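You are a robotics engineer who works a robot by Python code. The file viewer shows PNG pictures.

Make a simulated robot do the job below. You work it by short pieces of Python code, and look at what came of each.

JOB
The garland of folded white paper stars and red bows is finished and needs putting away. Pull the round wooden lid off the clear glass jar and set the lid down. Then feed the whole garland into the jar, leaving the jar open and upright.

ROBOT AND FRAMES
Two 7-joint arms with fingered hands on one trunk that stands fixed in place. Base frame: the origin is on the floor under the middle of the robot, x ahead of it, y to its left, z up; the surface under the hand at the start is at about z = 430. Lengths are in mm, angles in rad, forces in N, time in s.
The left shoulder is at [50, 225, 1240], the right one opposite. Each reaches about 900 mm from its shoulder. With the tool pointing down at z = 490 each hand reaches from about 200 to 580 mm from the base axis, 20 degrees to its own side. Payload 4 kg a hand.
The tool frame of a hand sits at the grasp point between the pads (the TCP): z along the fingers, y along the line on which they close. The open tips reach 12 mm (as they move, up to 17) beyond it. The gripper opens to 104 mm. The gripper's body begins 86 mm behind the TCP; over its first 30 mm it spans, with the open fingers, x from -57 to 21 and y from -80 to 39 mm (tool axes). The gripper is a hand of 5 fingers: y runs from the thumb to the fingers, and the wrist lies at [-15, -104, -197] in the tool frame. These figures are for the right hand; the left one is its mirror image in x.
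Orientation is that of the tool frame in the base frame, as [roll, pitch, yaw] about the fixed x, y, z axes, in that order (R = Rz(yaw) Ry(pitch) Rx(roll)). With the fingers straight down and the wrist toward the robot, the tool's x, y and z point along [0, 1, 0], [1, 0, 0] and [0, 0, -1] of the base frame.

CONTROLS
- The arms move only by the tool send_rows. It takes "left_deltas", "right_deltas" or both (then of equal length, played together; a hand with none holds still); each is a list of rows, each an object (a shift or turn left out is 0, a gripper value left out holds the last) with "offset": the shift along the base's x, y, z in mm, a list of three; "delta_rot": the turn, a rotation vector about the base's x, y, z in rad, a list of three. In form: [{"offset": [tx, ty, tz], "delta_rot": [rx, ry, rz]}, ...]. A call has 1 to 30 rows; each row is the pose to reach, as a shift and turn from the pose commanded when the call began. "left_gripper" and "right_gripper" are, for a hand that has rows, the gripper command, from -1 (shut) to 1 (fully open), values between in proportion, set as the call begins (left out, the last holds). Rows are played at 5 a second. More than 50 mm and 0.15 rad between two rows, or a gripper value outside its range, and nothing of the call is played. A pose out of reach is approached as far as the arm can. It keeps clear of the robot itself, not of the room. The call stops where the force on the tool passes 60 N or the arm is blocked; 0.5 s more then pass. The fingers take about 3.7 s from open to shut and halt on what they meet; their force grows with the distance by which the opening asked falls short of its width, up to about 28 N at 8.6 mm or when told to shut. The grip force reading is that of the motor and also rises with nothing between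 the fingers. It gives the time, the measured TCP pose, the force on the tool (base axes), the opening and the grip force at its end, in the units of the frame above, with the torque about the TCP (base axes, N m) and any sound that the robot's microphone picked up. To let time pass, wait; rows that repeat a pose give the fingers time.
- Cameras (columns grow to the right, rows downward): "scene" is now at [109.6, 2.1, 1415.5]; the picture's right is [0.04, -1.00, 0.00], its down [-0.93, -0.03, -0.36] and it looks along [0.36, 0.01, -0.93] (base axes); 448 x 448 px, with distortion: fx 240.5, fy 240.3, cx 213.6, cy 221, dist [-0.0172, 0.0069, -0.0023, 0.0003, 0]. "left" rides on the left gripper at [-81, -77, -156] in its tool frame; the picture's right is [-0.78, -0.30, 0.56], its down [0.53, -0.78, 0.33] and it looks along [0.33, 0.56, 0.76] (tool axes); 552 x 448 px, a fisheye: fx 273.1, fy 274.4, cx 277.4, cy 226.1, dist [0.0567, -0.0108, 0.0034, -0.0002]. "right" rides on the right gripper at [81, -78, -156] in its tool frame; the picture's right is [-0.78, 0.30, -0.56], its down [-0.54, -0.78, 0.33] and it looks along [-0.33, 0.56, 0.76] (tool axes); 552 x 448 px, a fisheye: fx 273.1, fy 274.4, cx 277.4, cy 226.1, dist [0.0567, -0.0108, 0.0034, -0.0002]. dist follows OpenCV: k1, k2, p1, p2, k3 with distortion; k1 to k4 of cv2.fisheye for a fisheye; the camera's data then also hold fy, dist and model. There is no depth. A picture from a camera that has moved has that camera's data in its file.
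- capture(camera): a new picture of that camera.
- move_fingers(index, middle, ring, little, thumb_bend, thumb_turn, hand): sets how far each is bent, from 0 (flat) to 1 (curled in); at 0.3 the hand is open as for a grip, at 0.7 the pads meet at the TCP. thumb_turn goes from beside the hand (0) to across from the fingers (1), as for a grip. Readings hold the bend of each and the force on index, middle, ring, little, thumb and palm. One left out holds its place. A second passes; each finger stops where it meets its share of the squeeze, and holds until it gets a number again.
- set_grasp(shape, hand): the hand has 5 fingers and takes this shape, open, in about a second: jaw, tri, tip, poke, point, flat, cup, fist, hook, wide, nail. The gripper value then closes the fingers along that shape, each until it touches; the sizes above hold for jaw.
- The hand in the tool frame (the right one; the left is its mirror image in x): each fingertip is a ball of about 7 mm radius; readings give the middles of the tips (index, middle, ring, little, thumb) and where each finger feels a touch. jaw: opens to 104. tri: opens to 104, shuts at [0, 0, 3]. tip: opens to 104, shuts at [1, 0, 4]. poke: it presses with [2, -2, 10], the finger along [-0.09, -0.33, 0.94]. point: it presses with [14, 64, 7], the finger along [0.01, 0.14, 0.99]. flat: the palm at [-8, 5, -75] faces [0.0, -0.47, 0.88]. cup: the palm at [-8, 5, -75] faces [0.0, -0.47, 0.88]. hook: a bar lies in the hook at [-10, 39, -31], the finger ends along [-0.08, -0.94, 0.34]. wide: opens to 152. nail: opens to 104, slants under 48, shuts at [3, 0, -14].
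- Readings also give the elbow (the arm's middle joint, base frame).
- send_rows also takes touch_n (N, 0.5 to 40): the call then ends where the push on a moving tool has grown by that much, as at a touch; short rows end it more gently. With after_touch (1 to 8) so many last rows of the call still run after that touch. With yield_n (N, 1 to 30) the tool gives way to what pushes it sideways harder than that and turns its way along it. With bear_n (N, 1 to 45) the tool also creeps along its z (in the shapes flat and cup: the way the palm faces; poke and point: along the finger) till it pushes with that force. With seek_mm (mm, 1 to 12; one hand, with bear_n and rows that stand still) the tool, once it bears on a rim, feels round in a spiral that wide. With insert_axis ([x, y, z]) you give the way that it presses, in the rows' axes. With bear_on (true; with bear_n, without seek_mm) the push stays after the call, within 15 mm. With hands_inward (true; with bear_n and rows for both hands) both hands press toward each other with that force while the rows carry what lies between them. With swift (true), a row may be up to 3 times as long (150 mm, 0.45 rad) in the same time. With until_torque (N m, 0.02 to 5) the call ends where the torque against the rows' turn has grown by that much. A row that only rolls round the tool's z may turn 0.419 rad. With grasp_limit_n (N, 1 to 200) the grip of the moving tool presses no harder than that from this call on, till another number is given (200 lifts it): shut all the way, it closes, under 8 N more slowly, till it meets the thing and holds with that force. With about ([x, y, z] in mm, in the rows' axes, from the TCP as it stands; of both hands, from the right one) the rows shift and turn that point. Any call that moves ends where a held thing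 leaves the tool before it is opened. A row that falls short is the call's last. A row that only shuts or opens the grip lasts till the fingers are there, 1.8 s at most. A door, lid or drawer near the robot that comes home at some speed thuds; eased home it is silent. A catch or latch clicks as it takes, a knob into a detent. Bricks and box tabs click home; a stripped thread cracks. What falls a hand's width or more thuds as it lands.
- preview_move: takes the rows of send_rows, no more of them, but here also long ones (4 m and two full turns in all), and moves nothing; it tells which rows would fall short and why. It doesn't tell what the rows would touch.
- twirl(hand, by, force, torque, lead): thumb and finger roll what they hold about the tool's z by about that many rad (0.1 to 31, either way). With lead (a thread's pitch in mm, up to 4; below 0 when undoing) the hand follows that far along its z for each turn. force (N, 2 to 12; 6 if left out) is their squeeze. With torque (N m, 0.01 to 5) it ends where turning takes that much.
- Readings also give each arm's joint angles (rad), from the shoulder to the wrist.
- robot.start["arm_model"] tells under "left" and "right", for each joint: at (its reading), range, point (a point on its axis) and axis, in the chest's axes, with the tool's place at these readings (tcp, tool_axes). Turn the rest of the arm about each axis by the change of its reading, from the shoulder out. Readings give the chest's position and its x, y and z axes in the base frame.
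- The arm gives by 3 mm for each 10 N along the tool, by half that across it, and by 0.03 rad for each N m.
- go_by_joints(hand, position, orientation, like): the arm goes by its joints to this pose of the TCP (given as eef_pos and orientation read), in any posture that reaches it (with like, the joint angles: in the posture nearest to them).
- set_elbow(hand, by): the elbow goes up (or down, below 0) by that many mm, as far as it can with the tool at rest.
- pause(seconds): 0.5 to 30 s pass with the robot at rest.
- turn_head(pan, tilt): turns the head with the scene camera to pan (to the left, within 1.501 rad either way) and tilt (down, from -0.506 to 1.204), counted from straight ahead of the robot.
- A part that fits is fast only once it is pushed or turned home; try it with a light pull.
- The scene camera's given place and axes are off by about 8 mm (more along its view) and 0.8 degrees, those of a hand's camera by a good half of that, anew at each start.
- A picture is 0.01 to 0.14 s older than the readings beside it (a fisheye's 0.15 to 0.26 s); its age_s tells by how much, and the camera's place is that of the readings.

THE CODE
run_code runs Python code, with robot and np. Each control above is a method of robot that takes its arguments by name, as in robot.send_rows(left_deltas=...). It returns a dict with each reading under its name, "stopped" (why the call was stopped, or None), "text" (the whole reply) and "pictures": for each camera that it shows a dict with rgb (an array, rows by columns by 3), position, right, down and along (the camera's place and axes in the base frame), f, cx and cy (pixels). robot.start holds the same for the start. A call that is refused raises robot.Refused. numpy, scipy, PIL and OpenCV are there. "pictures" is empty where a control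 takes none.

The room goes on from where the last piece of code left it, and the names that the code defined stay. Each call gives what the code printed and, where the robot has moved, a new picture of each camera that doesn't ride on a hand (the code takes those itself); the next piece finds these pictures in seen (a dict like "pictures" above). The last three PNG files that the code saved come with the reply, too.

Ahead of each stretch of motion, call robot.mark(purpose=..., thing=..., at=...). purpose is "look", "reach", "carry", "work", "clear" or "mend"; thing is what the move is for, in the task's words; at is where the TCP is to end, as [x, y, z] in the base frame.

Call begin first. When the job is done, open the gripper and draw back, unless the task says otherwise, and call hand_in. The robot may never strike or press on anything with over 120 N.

Request:
begin()

```text
The code runs in /workdir/runs/start0.
time: 0.0
left_eef_pos: [584.5, 310.3, 791.4]
left_orientation: [3.14, -0.001, 1.6]
left_wrist_force: [-0.4, 0.1, 0.0]
left_torque: [-0.02, -0.04, -0.02]
left_opening: 103.4
left_gripper_force: 0.1
left_shape: jaw
left_bend: [0.3, 0.3, 0.3, 0.3, 0.3, 0.97]
left_finger forces: [0.0, 0.0, 0.1, 0.1, 0.0, 0.0]
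left_fingertips: [[-6.1, 57.6, 2.5], [10.9, 59.2, 4.2], [27.5, 60.2, -0.3], [42.8, 57.2, -19.3], [-0.4, -58.4, 1.9]]
left_joint angles: [0.29, 0.48, -0.237, 1.578, 0.367, -1.127, 0.269]
left_elbow: [158.6, 381.8, 945.1]
right_eef_pos: [608.0, -174.7, 830.6]
right_orientation: [-3.141, -0.001, 1.602]
right_wrist_force: [0.4, -1.1, 0.0]
right_torque: [-0.02, -0.04, 0.02]
right_opening: 103.7
right_gripper_force: 0.1
right_shape: jaw
right_bend: [0.3, 0.3, 0.3, 0.3, 0.3, 0.97]
right_finger forces: [0.1, 0.0, 0.0, 0.0, 0.0, 0.1]
right_fingertips: [[5.7, 58.3, 3.4], [-11.0, 58.5, 3.7], [-27.7, 58.8, -0.5], [-43.2, 57.2, -19.2], [0.4, -59.5, 2.1]]
right_joint angles: [0.559, 0.471, -0.677, 1.6, 0.335, -1.229, 0.62]
right_elbow: [232.3, -370.1, 977.6]
chest position: [-0.2, 0.2, 1239.7]
chest axes: [[1.0, 0.0, 0.0], [0.0, 1.0, 0.0], [0.0, 0.0, 1.0]]
head pan, tilt: [0.035, 1.201]
at 0 s; pictures: scene
```

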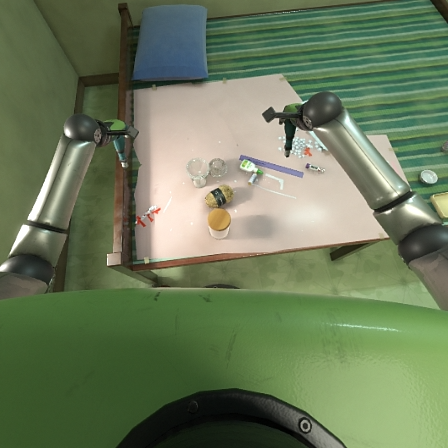

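```python
from PIL import Image
import cv2
print(robot.start.keys())
print(robot.start['arm_model'])
P={}
for c in ['scene','left','right']:
    r=robot.capture(camera=c)
    print(r.keys()); 
    p=r['pictures'][c]; P[c]=p
    print({k:v for k,v in p.items() if k!='rgb'})
im=Image.fromarray(P['scene']['rgb'])
im.crop((110,110,350,290)).resize((1440,1080),Image.BICUBIC).save('s.png')
Image.fromarray(P['left']['rgb']).resize((1104,896),Image.BICUBIC).save('l.png')
Image.fromarray(P['right']['rgb']).resize((1104,896),Image.BICUBIC).save('r.png')
```

```text
dict_keys(['stopped', 'text', 'time', 'left_eef_pos', 'left_orientation', 'left_wrist_force', 'left_torque', 'left_opening', 'left_gripper_force', 'left_shape', 'left_bend', 'left_finger forces', 'left_fingertips', 'left_joint angles', 'left_elbow', 'right_eef_pos', 'right_orientation', 'right_wrist_force', 'right_torque', 'right_opening', 'right_gripper_force', 'right_shape', 'right_bend', 'right_finger forces', 'right_fingertips', 'right_joint angles', 'right_elbow', 'chest position', 'chest axes', 'head pan, tilt', 'pictures', 'arm_model'])
{'left': {'at': [0.29007, 0.47927, -0.23649, 1.57778, 0.366, -1.12678, 0.26896], 'range': [[-1.15192, 2.96706], [-0.40143, 2.56563], [-2.56563, 2.56563], [0.03491, 2.51327], [-2.86234, 2.86234], [-2.00713, 2.00713], [-3.00197, 3.00197]], 'point': [[50.0, 155.0, 0.0], [50.0, 225.0, 0.0], [76.7, 273.4, -89.3], [158.1, 382.2, -294.1], [264.8, 369.1, -292.0], [480.3, 321.7, -251.5], [513.4, 322.7, -295.4]], 'axis': [[0.0, -1.0, 0.0], [0.9582, 0.0, 0.2861], [-0.2538, -0.4611, 0.8502], [-0.0963, -0.8626, -0.4966], [-0.9606, 0.2112, -0.1806], [-0.1832, -0.97, -0.1598], [-0.6012, -0.0181, 0.7989]], 'slides': [False, False, False, False, False, False, False], 'tcp': [585.1, 309.9, -448.8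], 'tool_axes': [[-0.0301, 0.9995, 0.0], [0.9995, 0.0301, -0.0004], [-0.0004, 0.0, -1.0]]}, 'right': {'at': [0.55816, 0.47141, -0.67701, 1.60082, 0.3358, -1.22941, 0.61977], 'range': [[-1.15192, 2.96706], [-0.40143, 2.56563], [-2.56563, 2.56563], [0.03491, 2.51327], [-2.86234, 2.86234], [-2.00713, 2.00713], [-3.00197, 3.00197]], 'point': [[50.0, -155.0, 0.0], [50.0, -225.0, 0.0], [99.6, -272.7, -79.3], [231.4, -372.8, -261.1], [325.5, -321.2, -255.6], [504.4, -192.9, -212.0], [537.5, -191.9, -255.9]], 'axis': [[0.0, -1.0, 0.0], [-0.8482, 0.0, -0.5297], [0.4719, -0.4541, -0.7557], [0.3439, -0.6944, 0.6321], [0.7973, 0.5715, 0.1941], [0.4882, -0.7997, 0.3496], [0.6014, 0.018, -0.7987]], 'slides': [False, False, False, False, False, False, False], 'tcp': [608.4, -174.8, -409.3], 'tool_axes': [[-0.03, 0.9996, -0.0001], [0.9996, 0.03, -0.0002], [-0.0002, -0.0001, -1.0]]}}
dict_keys(['stopped', 'text', 'taken', 'pictures'])
{'position': array([ 109.6,    2.1, 1415.5]), 'right': array([ 0.0358, -0.9994,  0.    ]), 'down': array([-0.9314, -0.0333, -0.3624]), 'along': array([ 0.3621,  0.013 , -0.932 ]), 'f': 240.5, 'cx': 213.6, 'cy': 221.0, 'fy': 240.3, 'dist': array([-0.0172,  0.0069, -0.0023,  0.0003,  0.    ]), 'model': 'radial', 'age_s': 0.03}
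dict_keys(['stopped', 'text', 'taken', 'pictures'])
{'position': array([510.5, 226.6, 947.5]), 'right': array([-0.2727, -0.7846, -0.5567]), 'down': array([-0.7933,  0.5108, -0.3314]), 'along': array([ 0.5444,  0.3513, -0.7617]), 'f': 273.1, 'cx': 277.4, 'cy': 226.1, 'fy': 274.4, 'dist': array([ 0.0567, -0.0108,  0.0034, -0.0002]), 'model': 'fisheye', 'age_s': 0.213}
dict_keys(['stopped', 'text', 'taken', 'pictures'])
{'position': array([529.6, -96.4, 986.6]), 'right': array([ 0.3197, -0.7662,  0.5574]), 'down': array([-0.7602, -0.5586, -0.3317]), 'along': array([ 0.5655, -0.3177, -0.7611]), 'f': 273.1, 'cx': 277.4, 'cy': 226.1, 'fy': 274.4, 'dist': array([ 0.0567, -0.0108,  0.0034, -0.0002]), 'model': 'fisheye', 'age_s': 0.186}
at 0 s; pictures: s.png, l.png, r.png
```

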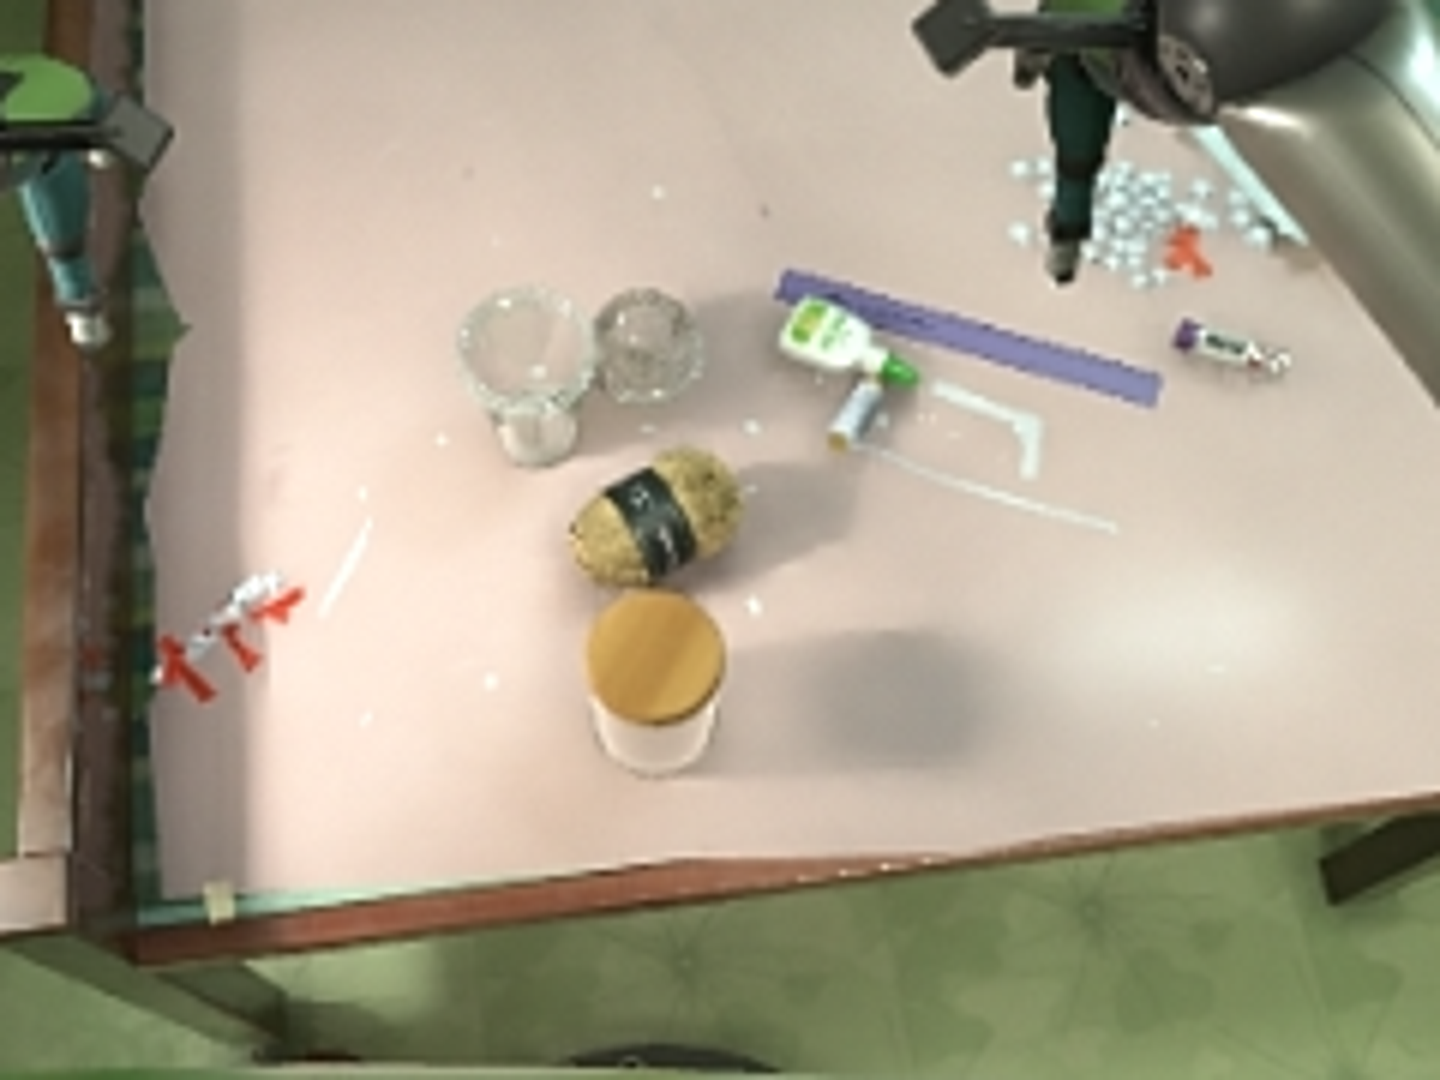

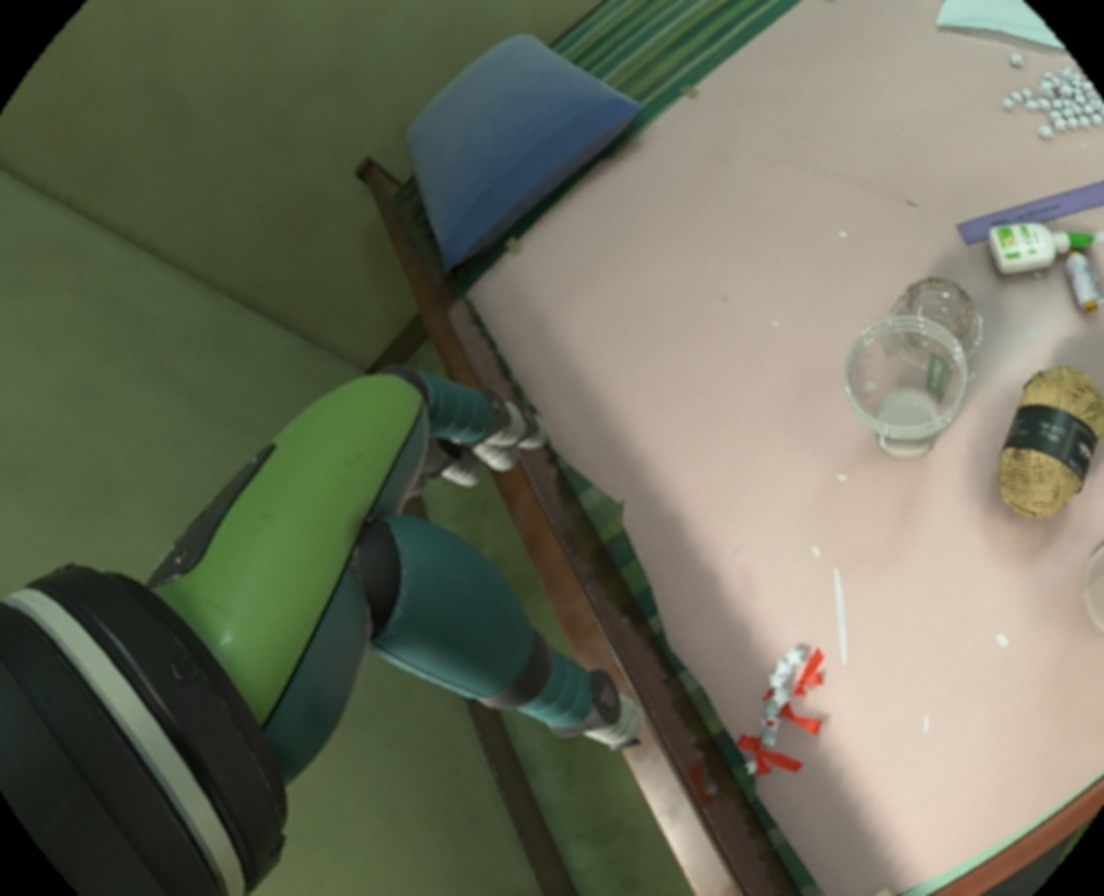

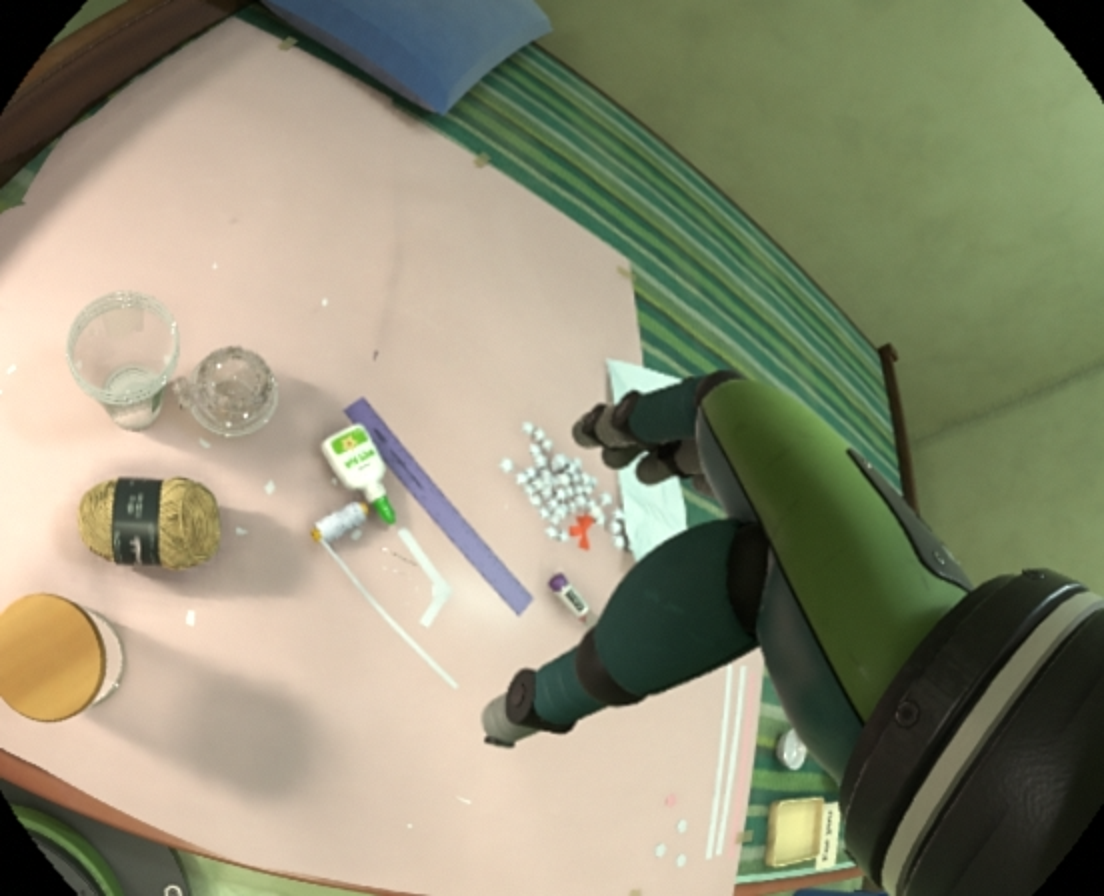

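```python
from scipy.spatial.transform import Rotation as Rot
def KD(p):
    return np.array([[p['f'],0,p['cx']],[0,p['fy'],p['cy']],[0,0,1.]]),np.array(p['dist'],float)
def CR(p): return np.array([p['right'],p['down'],p['along']],float).T
def ray(p,uv):
    K,D=KD(p); a=np.array(uv,float).reshape(-1,1,2)
    n=(cv2.fisheye.undistortPoints(a,K,D) if p['model']=='fisheye' else cv2.undistortPoints(a,K,D)).reshape(-1,2)
    d=np.c_[n,np.ones(len(n))]@CR(p).T
    d/=np.linalg.norm(d,axis=1)[:,None]
    return d[0] if np.ndim(uv)==1 else d
def onz(p,uv,z):
    d=ray(p,uv); o=np.array(p['position']); t=(z-o[2])/d[...,2]
    return o+d*np.asarray(t)[...,None]
def proj(p,X):
    K,D=KD(p); X=np.array(X,float); one=X.ndim==1
    c=(X.reshape(-1,3)-p['position'])@CR(p)
    if p['model']=='fisheye':
        rr=np.hypot(c[:,0],c[:,1]); th=np.arctan2(rr,c[:,2]); td=th*(1+D[0]*th**2+D[1]*th**4+D[2]*th**6+D[3]*th**8)
        u=np.c_[K[0,0]*td*c[:,0]/rr+K[0,2],K[1,1]*td*c[:,1]/rr+K[1,2]]
    else:
        u=cv2.projectPoints(c.reshape(-1,1,3),np.zeros(3),np.zeros(3),K,D)[0].reshape(-1,2)
    return u[0] if one else u
def tri(*obs):
    A=np.zeros((3,3));b=np.zeros(3)
    for p,uv in obs:
        d=ray(p,uv);M=np.eye(3)-np.outer(d,d);A+=M;b+=M@p['position']
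    X=np.linalg.solve(A,b)
    return X.round(1),[round(float(np.linalg.norm(np.cross(X-p['position'],ray(p,uv)))),1) for p,uv in obs]
def cap(c,n=6):
    ims=[]
    for i in range(n):
        p=robot.capture(camera=c)['pictures'][c]; ims.append(p['rgb'].astype(float))
    p=dict(p); p['rgb']=np.clip(np.mean(ims,0),0,255).astype(np.uint8); return p
from PIL import ImageDraw
def zoom(p,box,s,name,pts=None,step=10):
    x0,y0,x1,y1=box
    im=Image.fromarray(p['rgb']).crop(box).resize(((x1-x0)*s,(y1-y0)*s),Image.BICUBIC)
    d=ImageDraw.Draw(im)
    for x in range((x0+step-1)//step*step,x1,step):
        X=(x-x0+.5)*s; d.line([X,0,X,8],fill=(0,0,255)); d.text((X+2,8),str(x),fill=(0,0,255))
    for y in range((y0+step-1)//step*step,y1,step):
        Y=(y-y0+.5)*s; d.line([0,Y,8,Y],fill=(0,0,255)); d.text((10,Y-4),str(y),fill=(0,0,255))
    if pts is not None:
        for u in proj(p,np.array(pts).reshape(-1,3)):
            X=(u[0]-x0+.5)*s;Y=(u[1]-y0+.5)*s; d.ellipse([X-1.5,Y-1.5,X+1.5,Y+1.5],fill=(0,0,255))
    im.save(name)
P0={c:cap(c) for c in ['scene','left','right']}
zoom(P0['scene'],(120,150,250,260),9,'s.png')
zoom(P0['left'],(330,290,450,410),9,'l.png')
zoom(P0['right'],(0,220,140,400),6,'r.png')
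S,L,R=P0['scene'],P0['left'],P0['right']
def sp(u,v): return (110+u/6-.5,110+v/6-.5)
def hp(u,v): return (u/2-.5,v/2-.5)
print(tri((S,sp(658,192)),(L,hp(843,234)),(R,hp(325,302))))
print(tri((S,sp(490,681)),(L,hp(1002,640))))
print(tri((S,sp(754,605)),(R,hp(191,617))))
print(tri((S,sp(1117,528)),(R,hp(457,686))))
print(tri((S,sp(366,718)),(L,hp(926,722))))
print(tri((S,sp(656,655)),(R,hp(47,657))))
```

```text
(array([937.6,  18.3, 408.3]), [15.4, 6.6, 9.4])
(array([482.3, 125.5, 405.9]), [10.9, 10.9])
(array([544.8, -68.6, 443.4]), [9.8, 9.8])
(array([ 621.7, -345.3,  420.2]), [13.0, 13.0])
(array([449.9, 215.7, 411. ]), [11.1, 11.1])
(array([459.3,   1.1, 551.3]), [7.6, 7.6])
at 0 s; pictures: s.png, l.png, r.png
```

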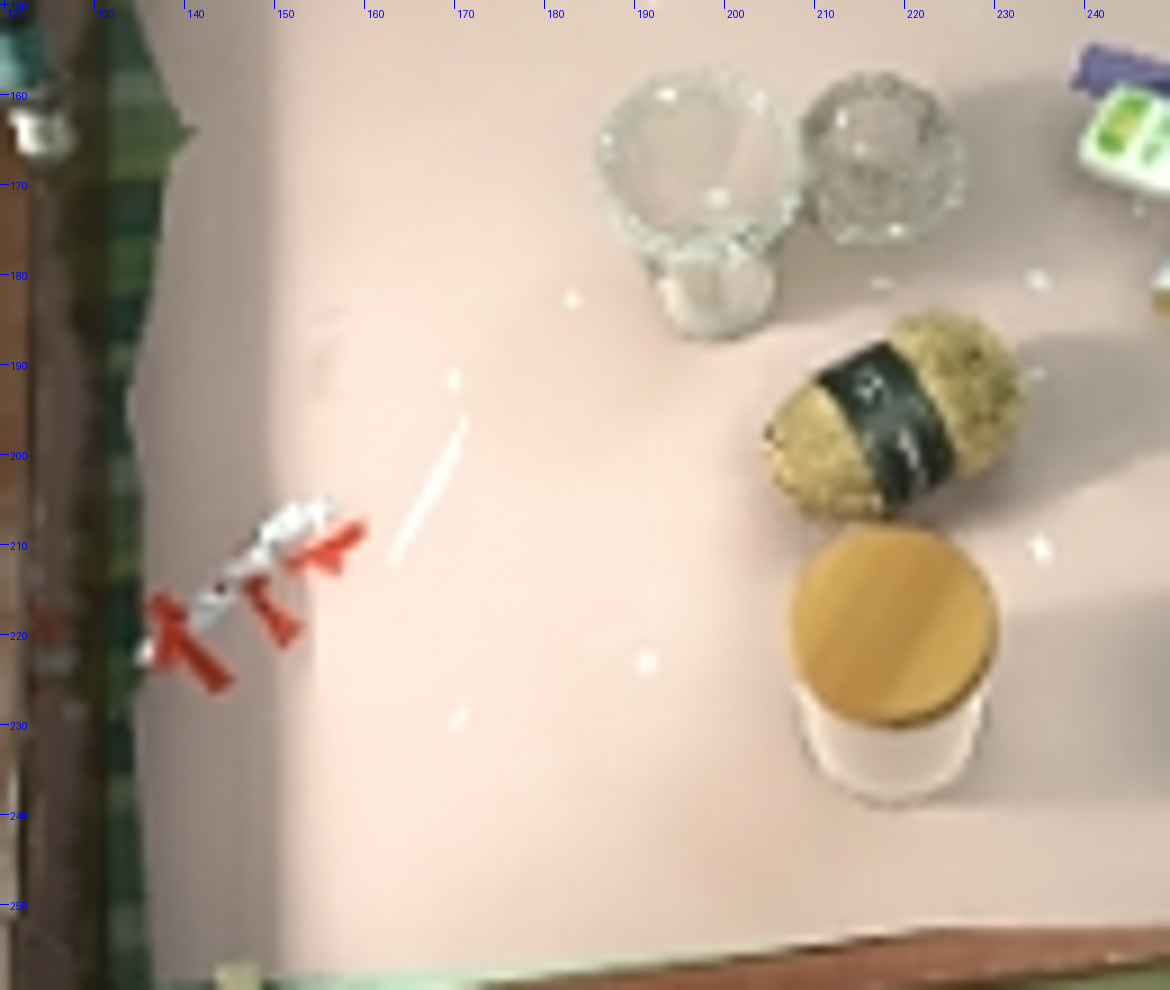

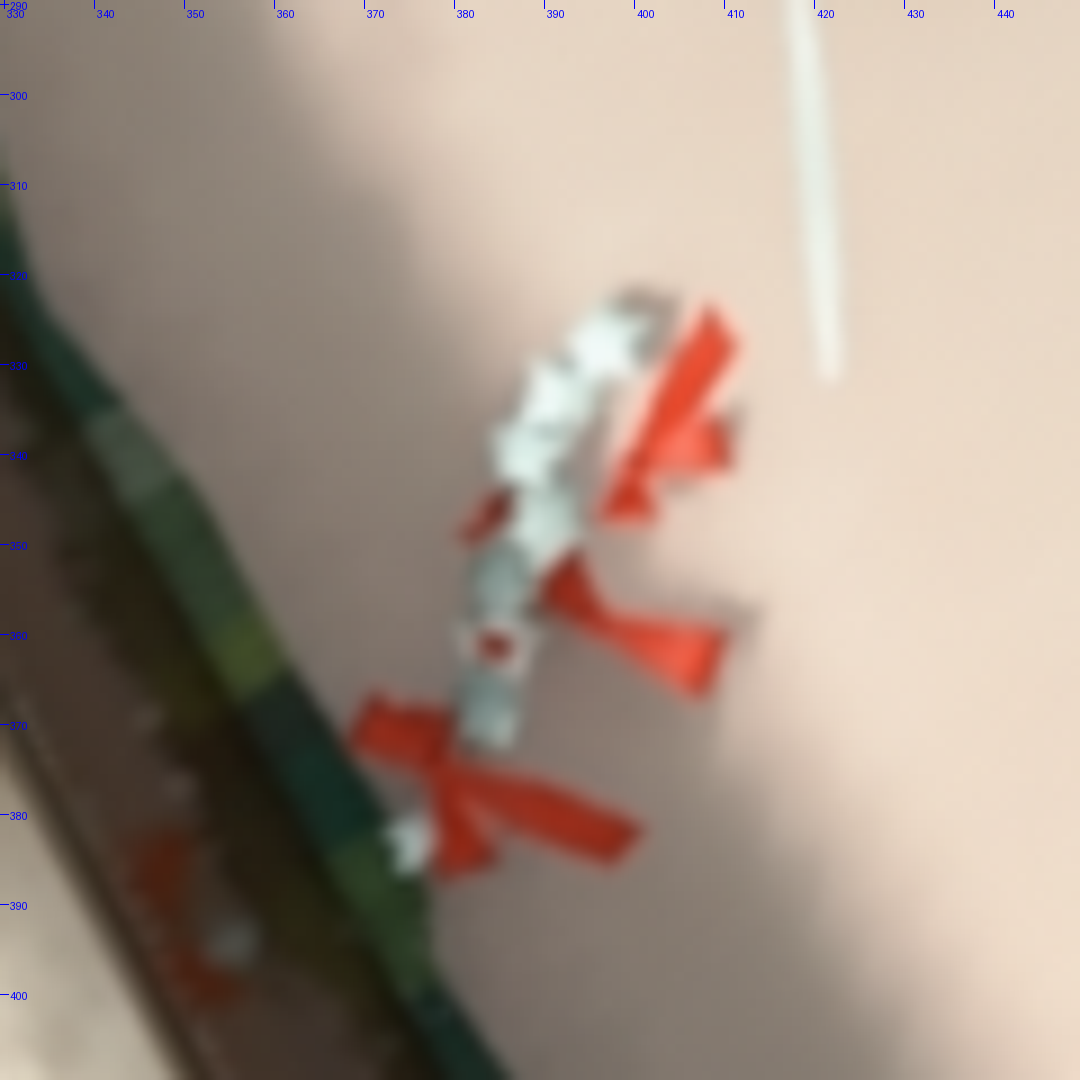

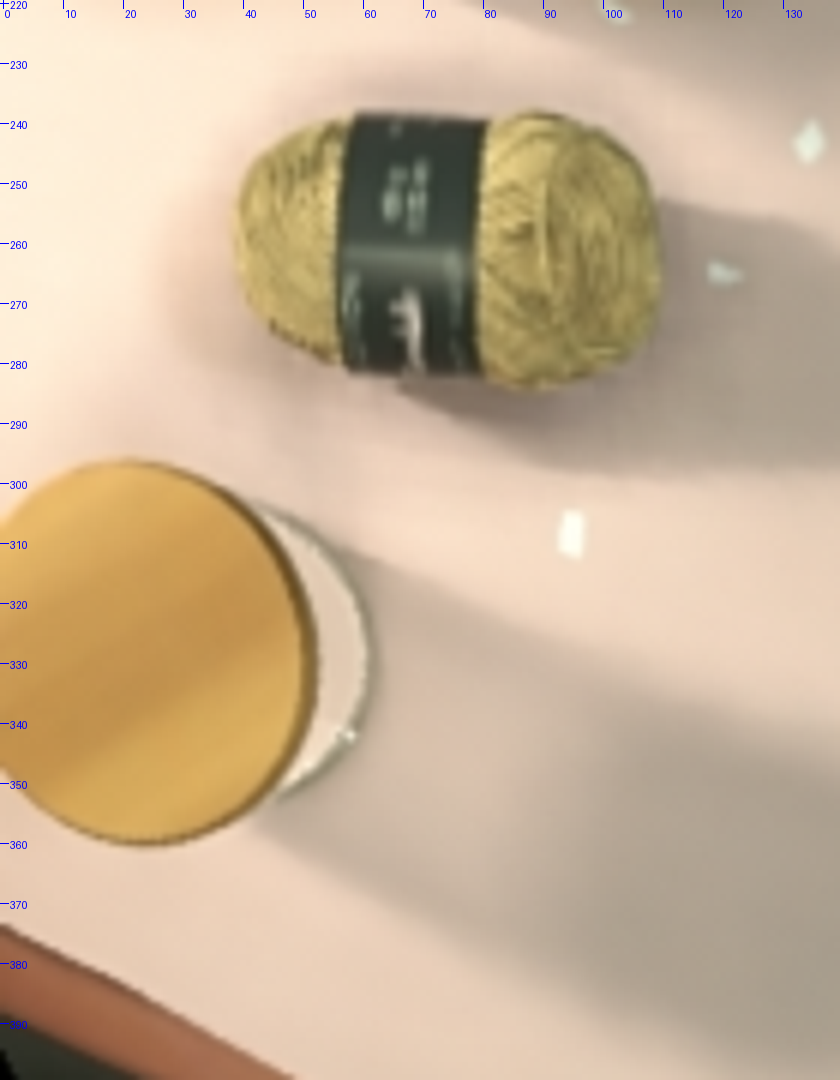

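```python
from scipy import ndimage as ndi
P0={c:cap(c,12) for c in ['scene','left','right']}
S,L,R=P0['scene'],P0['left'],P0['right']
def refine(p,uv,sign=1,w=3):
    g=p['rgb'][...,1:].astype(float).mean(2)
    bg=ndi.median_filter(g,13)
    d=ndi.gaussian_filter(sign*(g-bg),.6)
    u,v=int(round(uv[0])),int(round(uv[1]))
    sub=d[v-2:v+3,u-2:u+3]; j,i=np.unravel_index(sub.argmax(),sub.shape); u+=i-2; v+=j-2
    sub=d[v-w:v+w+1,u-w:u+w+1]; m=np.clip(sub-.4*d[v,u],0,None)
    yy,xx=np.mgrid[v-w:v+w+1,u-w:u+w+1]
    return np.array([(m*xx).sum()/m.sum(),(m*yy).sum()/m.sum()]),d[v,u]
F=[(1,(658,192),(843,234),(325,302)),(1,(497,241),(775,323),(215,266)),(-1,(765,211),(911,203),(375,355)),(1,(441,440),(842,478),(10,370)),
(1,(490,681),(1002,640),None),(1,(366,718),(926,722),None),(1,(362,492),(815,552),None),(1,(754,605),None,(191,617)),(1,(752,427),None,(269,487)),
(1,(1155,722),None,(409,826)),(1,(1217,668),None,(463,801)),(-1,(467,172),(725,298),(234,220)),(1,(648,429),None,(205,444))]
obs=[]
for k,f in enumerate(F):
    o={}
    for c,uv,fn in zip(['scene','left','right'],f[1:],[sp,hp,hp]):
        if uv is None: continue
        r,a=refine(P0[c],fn(*uv),f[0]); o[c]=r
        print(k,c,np.round(r,2),np.round(r-fn(*uv),1),round(a,1))
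    obs.append(o)
zoom(S,(90,100,170,180),10,'s.png')
zoom(S,(250,90,330,170),10,'s2.png')
Image.fromarray(S['rgb']).resize((1344,1344),Image.BICUBIC).crop((0,0,1344,950)).save('s3.png')
```

```text
0 scene [219.25 141.54] [0.1 0. ] 19.2
0 left [421.01 116.76] [0.  0.3] 29.0
0 right [161.84 150.65] [-0.2  0.1] 37.5
1 scene [192.29 149.63] [-0. -0.] 7.3
1 left [387.06 161.26] [0.1 0.3] 16.5
1 right [106.96 132.63] [-0.   0.1] 23.5
2 scene [237.05 144.7 ] [0. 0.] 17.1
2 left [454.93 101.26] [-0.1  0.3] 22.0
2 right [187.4  176.84] [ 0.4 -0.2] 33.1
3 scene [183.13 182.82] [ 0.1 -0. ] 17.7
3 left [420.6  238.41] [ 0.1 -0.1] 28.2
3 right [  5.34 184.19] [ 0.8 -0.3] 19.2
4 scene [191.37 223.13] [0.2 0.1] 19.6
4 left [500.63 319.64] [0.1 0.1] 33.8
5 scene [170.54 229.38] [0.  0.2] 10.4
5 left [462.66 361.19] [0.2 0.7] 21.6
6 scene [169.98 191.61] [0.1 0.1] 13.7
6 left [407.54 275.23] [ 0.5 -0.3] 26.9
7 scene [235.21 210.6 ] [0.  0.3] 35.3
7 right [ 94.8  308.42] [-0.2  0.4] 39.4
8 scene [234.2 181.5] [-0.6  0.8] 33.4
8 right [134.54 243.2 ] [0.5 0.2] 38.1
9 scene [301.77 230.04] [-0.2  0.2] 7.0
9 right [204.43 412.47] [ 0.4 -0. ] 21.4
10 scene [312.3 221. ] [-0.   0.2] 7.0
10 right [232.49 400.07] [1.5 0.1] 22.0
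11 scene [187.55 138.46] [0.2 0.3] 6.1
11 left [362.12 149.17] [0.1 0.7] 8.4
11 right [116.5  110.14] [-0.   0.6] 9.0
12 scene [218.82 183.84] [1.3 2.8] 19.0
12 right [101.88 221.51] [-0.1  0. ] 23.3
at 0 s; pictures: s.png, s2.png, s3.png
```

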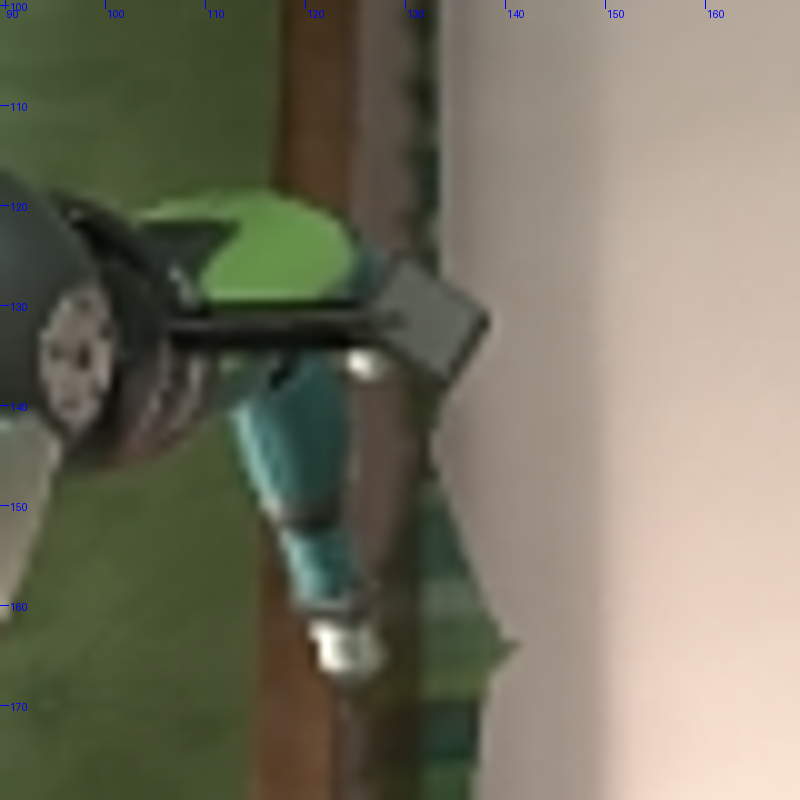

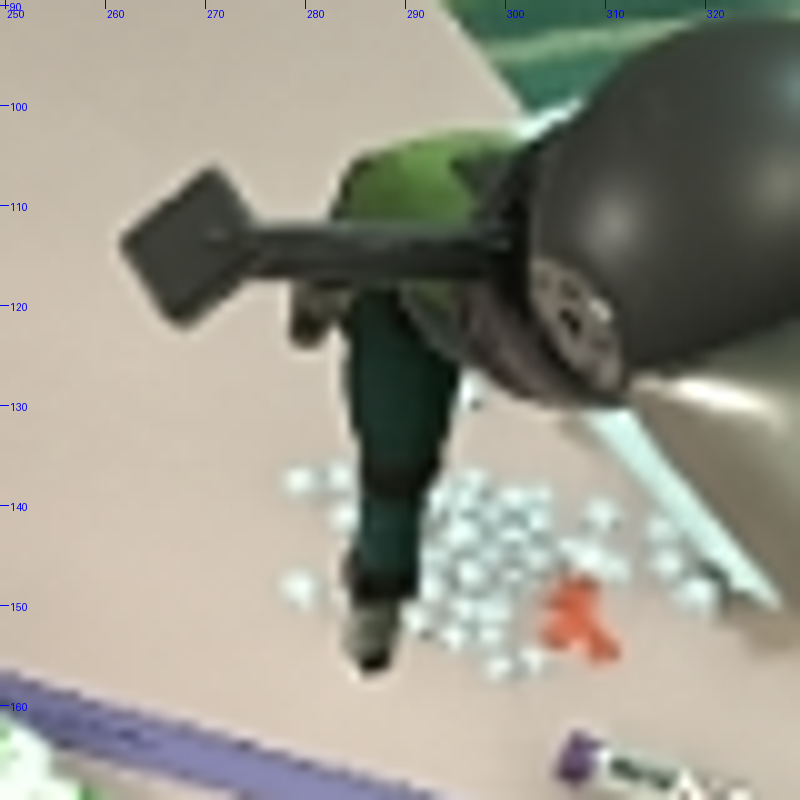

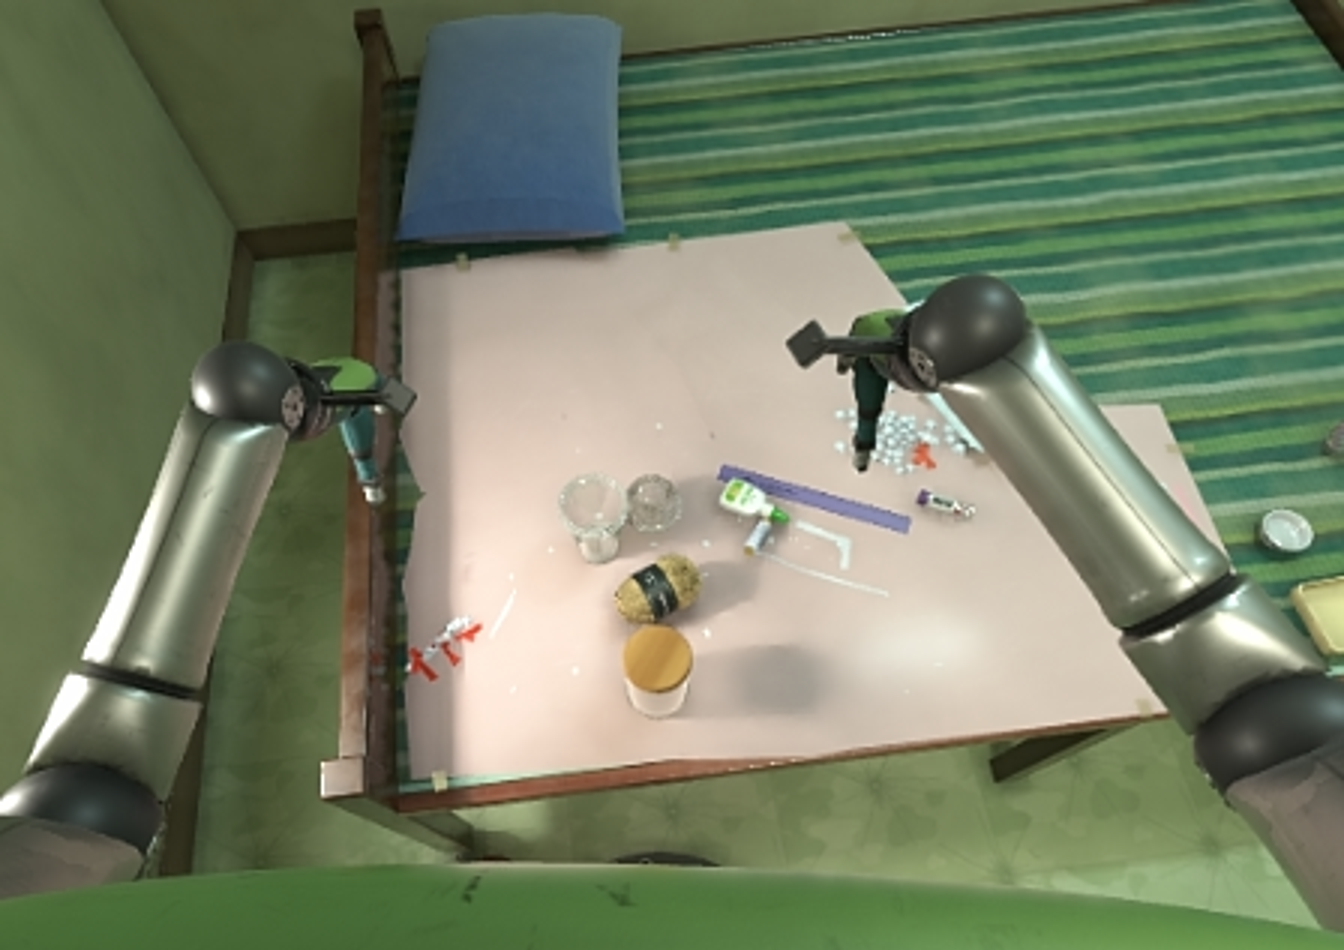

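```python
from scipy.optimize import least_squares
st=robot.start
def TR(r,h): return np.array(r[h+'_eef_pos'],float),Rot.from_euler('xyz',r[h+'_orientation']).as_matrix()
def tips(r,h):
    t,Rm=TR(r,h); return t+np.array(r[h+'_fingertips'])@Rm.T
def corr(p,x):
    q=dict(p); C=CR(p); 
    U,_,Vt=np.linalg.svd(C); C=U@Vt
    q['position']=np.array(p['position'])+C@x[:3]; C2=C@Rot.from_rotvec(x[3:6]).as_matrix()
    q['right'],q['down'],q['along']=C2.T; return q
def s3(u,v): return np.array([u/3-.5,v/3-.5])
ob=[o for k,o in enumerate(obs) if k not in (12,8)]
sig=[.35]*len(ob)
ob+=[{'scene':s3(463,262),'left':hp(513,246),'right':hp(288,44)},{'scene':s3(674,241),'left':hp(689,93),'right':hp(481,160)},{'scene':s3(847,233),'right':hp(625,272)},{'scene':s3(1180,447),'right':hp(742,838)},{'scene':sp(1117,528),'right':hp(457,686)},{'scene':(141.3,164.2),'left':hp(625,500),'right':hp(24,204)}]
sig+=[.7]*6
def res(x):
    cams={c:corr(P0[c],x[6*i:6*i+6]) for i,c in enumerate(['scene','left','right'])}
    z0=x[18]; X=x[19:].reshape(-1,3); r=[]
    for o,Xk,s in zip(ob,X,sig):
        for c,uv in o.items(): r+=list((proj(cams[c],Xk)-uv)/s)
        r.append((Xk[2]-z0)/1.)
    r+=list(x[0:3]/[5,5,8])+list(x[3:6]/.009)
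    for i in (6,12): r+=list(x[i:i+3]/[3,3,4])+list(x[i+3:i+6]/.005)
    r+=list((proj(cams['scene'],tips(st,'left')[4])-(124.3,164))/.7)
    r+=list((proj(cams['scene'],tips(st,'right')[4])-(286.3,153.6))/.7)
    r+=list((proj(cams['left'],tips(st,'left')[4])-hp(622,724))/2.5)
    r+=list((proj(cams['right'],tips(st,'right')[4])-hp(502,720))/2.5)
    r.append((z0-430)/10)
    return np.array(r)
x0=np.r_[np.zeros(18),430,np.concatenate([onz(S,o['scene'],430) for o in ob])]
sol=least_squares(res,x0,loss='soft_l1',x_scale='jac')
x=sol.x; print(np.round(x[:18].reshape(3,6),4),x[18],sol.cost); print(np.round(sol.fun,1))
cov=np.linalg.inv(sol.jac.T@sol.jac); print(np.sqrt(np.diag(cov))[:25].round(4))
CX={c:x[6*i:6*i+6].copy() for i,c in enumerate(['scene','left','right'])}
Z0=x[18]
Sc,Lc,Rc=[corr(P0[c],CX[c]) for c in ['scene','left','right']]
print('lid',tri((Sc,(218.9,218.6)),(Rc,(21,328))))
print('stars',[onz(Lc,u,Z0+5).round() for u in [(396.5,328),(391.5,334),(388,340),(390,347.5),(385,353.5),(384.5,361),(383.5,368),(378,375),(375,383.5)]])
print(proj(Lc,tips(st,'left'))*2+1,proj(Rc,tips(st,'right'))*2+1)
```

```text
[[-2.3297e+00  4.2889e+00  6.9580e+00  1.2000e-03 -2.0900e-02  4.9000e-03]
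 [-5.9000e-02 -5.5180e-01  2.7200e-02  3.0000e-03  1.3000e-03  3.8000e-03]
 [-2.7504e+00 -1.2690e-01 -9.2610e-01  1.0000e-03 -2.2000e-03 -3.4000e-03]] 422.40970737186205 227.57155194738345
[ -0.   -0.   -0.1  -0.2  -0.2   0.2  -0.1   0.9  -0.4  -0.2  -0.4  -0.8
   0.2  -0.2   0.1  -0.2  -0.1   0.5   0.3   0.1   0.2  -0.7   0.8   0.9
   1.6  92.5  -5.3   0.2  -0.1   0.5  -0.1  -0.1   0.1   0.    0.1  -0.
  -0.    0.    0.1   0.8  -0.2  -0.2   0.1   0.7  -0.7  -0.3   0.1  -0.2
  -0.8   0.1   0.3   0.1  -0.   -1.2  -1.1   0.3   0.6  -0.3   0.5  -0.4
   0.1  -0.2  -0.6  -0.1  -0.2  -0.4  -0.6   0.3  -0.3  -0.4   0.2  -0.
  -0.5   0.1  -0.1  -0.4   0.    0.2  -0.   -0.2   0.7   0.5  -0.3  -0.
  16.4  63.8  -1.6 -41.3   0.3  -0.2  -0.1   0.1   0.1  -0.    0.   -0.7
  -0.1   0.3   0.2   0.3   0.1  -0.5   0.9   0.9   0.1  -2.3   0.5  -0.
  -0.2   0.    0.6   0.3   0.8  -0.9  -0.   -0.2   0.2  -0.4  -0.7   0.2
   0.8   0.1  -0.2  -0.4  -0.6  -1.    0.4  -0.8]
[3.8731e+00 3.5871e+00 3.6586e+00 4.1000e-03 4.3000e-03 3.4000e-03
 1.5125e+00 1.9609e+00 2.5747e+00 3.8000e-03 3.9000e-03 3.7000e-03
 1.9787e+00 1.7587e+00 2.4292e+00 3.4000e-03 3.9000e-03 3.5000e-03
 5.0280e+00 4.2555e+00 2.0978e+00 5.1053e+00 3.8983e+00 2.1166e+00
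 5.1100e+00]
lid (array([456.4,  15.7, 539.7]), [0.1, 0.1])
stars [array([551., 308., 427.]), array([545., 321., 427.]), array([538., 331., 427.]), array([524., 333., 427.]), array([517., 346., 427.]), array([505., 352., 427.]), array([494., 359., 427.]), array([486., 373., 427.]), array([473., 384., 427.])]
[[530.66629862 427.74309089]
 [501.21129071 448.94308786]
 [465.29926704 464.7195536 ]
 [409.53588935 475.57822297]
 [619.99126595 720.91278837]] [[585.9655971  426.15987574]
 [615.75981372 448.34105162]
 [650.89555957 465.80791038]
 [707.07645822 474.477764  ]
 [497.22307901 721.86914048]]
at 0 s; pictures: none, as the robot has not moved
```

```python
del ob[3]['right']; del ob[14]; del sig[14]
x0=np.r_[np.zeros(18),430,np.concatenate([onz(S,o['scene'],430) for o in ob])]
sol=least_squares(res,x0,loss='soft_l1',x_scale='jac')
x=sol.x; print(np.round(x[:18].reshape(3,6),4),x[18],sol.cost)
np.set_printoptions(suppress=True,precision=3)
CX={c:x[6*i:6*i+6].copy() for i,c in enumerate(['scene','left','right'])}
Z0=x[18]; FX=x[19:].reshape(-1,3); print(FX)
Sc,Lc,Rc=[corr(P0[c],CX[c]) for c in ['scene','left','right']]
lid=tri((Sc,(218.9,218.6)),(Rc,(21,328)))[0]; print(lid)
def circ(c,r,n=36): a=np.linspace(0,2*np.pi,n,endpoint=False); return np.array(c)+r*np.c_[np.cos(a),np.sin(a),0*a]
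def fitc(P):
    A=np.c_[2*P[:,:2],np.ones(len(P))]; s=np.linalg.lstsq(A,(P[:,:2]**2).sum(1),rcond=None)[0]; return s[:2].round(1),round(np.sqrt(s[2]+s[0]**2+s[1]**2),1)
def rz(u,v): return (u/6-.5,220+v/6-.5)
def sz(u,v): return (120+u/9-.5,150+v/9-.5)
e=[rz(*a) for a in [(0,522),(50,478),(130,459),(200,482),(262,540),(297,620),(301,700),(275,775),(220,828),(145,845),(65,820),(0,768)]]
es=[sz(*a) for a in [(790,620),(820,552),(895,523),(968,553),(999,622),(968,692),(895,720),(820,692)]]
for z in (530,540,550): print(z,fitc(onz(Rc,e,z)),fitc(onz(Sc,es,z)))
eb=[rz(*a) for a in [(250,500),(315,542),(360,600),(378,670),(362,745),(320,785),(285,802)]]
ebs=[sz(*a) for a in [(803,730),(830,778),(893,805),(955,778),(983,725)]]
print(fitc(onz(Rc,eb,Z0+3)),fitc(onz(Sc,ebs,Z0+3)))
pts=np.r_[circ(lid,44.5),circ([lid[0],lid[1],Z0+2],42)]
zoom(Sc,(190,180,260,250),14,'s.png',pts); zoom(Rc,(0,280,100,380),10,'r.png',pts)
# headboard
print('far post',tri((Sc,s3(368,14)),(Lc,hp(364,166))))
for z in (550,600,650,700):
    print(z,onz(Sc,[s3(364,757),s3(371,500),s3(378,250),s3(339,757),s3(349,500)],z).round().tolist(),onz(Lc,[hp(740,890),hp(612,665),hp(520,460),hp(693,890),hp(500,490)],z).round().tolist())
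```

```text
[[-5.4630e-01  4.2533e+00  6.6348e+00  1.0000e-03 -2.2600e-02  3.7000e-03]
 [-9.2200e-02 -7.2720e-01  1.1738e+00  1.7000e-03  1.0000e-03  3.1000e-03]
 [-3.6680e+00 -8.0120e-01 -2.9337e+00  8.0000e-04 -3.0000e-04 -6.0000e-03]] 421.3307276808685 8.217860596088347
[[ 923.18    29.581  421.282]
 [ 871.203  160.987  421.254]
 [ 906.061  -60.589  421.454]
 [ 679.894  192.493  421.267]
 [ 478.009  137.807  421.37 ]
 [ 446.529  226.693  421.291]
 [ 630.429  248.545  421.435]
 [ 544.818  -55.103  421.257]
 [ 459.897 -340.895  421.522]
 [ 505.607 -390.395  421.174]
 [ 939.766  190.995  421.227]
 [1301.531  415.583  421.311]
 [1358.477   17.096  421.299]
 [1382.732 -313.316  421.316]
 [ 617.409 -328.214  421.344]
 [ 780.645  406.51   421.426]]
[455.5  15.6 541.7]
530 (array([453.3,  18.3]), np.float64(45.7)) (array([460.9,  16. ]), np.float64(46.1))
540 (array([454.9,  15.9]), np.float64(44.7)) (array([456.9,  15.9]), np.float64(45.5))
550 (array([456.5,  13.4]), np.float64(43.7)) (array([452.9,  15.7]), np.float64(45.0))
(array([453.7,  15.6]), np.float64(45.8)) (array([453. ,  16.7]), np.float64(43.4))
far post (array([1871.4,  660.3,  527.7]), [1.3, 1.3])
550 [[308.0, 373.0, 550.0], [679.0, 430.0, 550.0], [1170.0, 508.0, 550.0], [307.0, 404.0, 550.0], [679.0, 462.0, 550.0]] [[400.0, 385.0, 550.0], [593.0, 423.0, 550.0], [813.0, 448.0, 550.0], [408.0, 419.0, 550.0], [796.0, 480.0, 550.0]]
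600 [[296.0, 351.0, 600.0], [646.0, 405.0, 600.0], [1108.0, 478.0, 600.0], [295.0, 381.0, 600.0], [645.0, 435.0, 600.0]] [[414.0, 365.0, 600.0], [583.0, 398.0, 600.0], [775.0, 420.0, 600.0], [421.0, 395.0, 600.0], [760.0, 448.0, 600.0]]
650 [[285.0, 330.0, 650.0], [613.0, 380.0, 650.0], [1046.0, 449.0, 650.0], [284.0, 357.0, 650.0], [612.0, 408.0, 650.0]] [[428.0, 345.0, 650.0], [573.0, 374.0, 650.0], [737.0, 393.0, 650.0], [434.0, 371.0, 650.0], [724.0, 416.0, 650.0]]
700 [[273.0, 308.0, 700.0], [579.0, 356.0, 700.0], [984.0, 419.0, 700.0], [272.0, 334.0, 700.0], [579.0, 382.0, 700.0]] [[442.0, 325.0, 700.0], [562.0, 349.0, 700.0], [699.0, 365.0, 700.0], [447.0, 347.0, 700.0], [689.0, 385.0, 700.0]]
at 0 s; pictures: s.png, r.png
```

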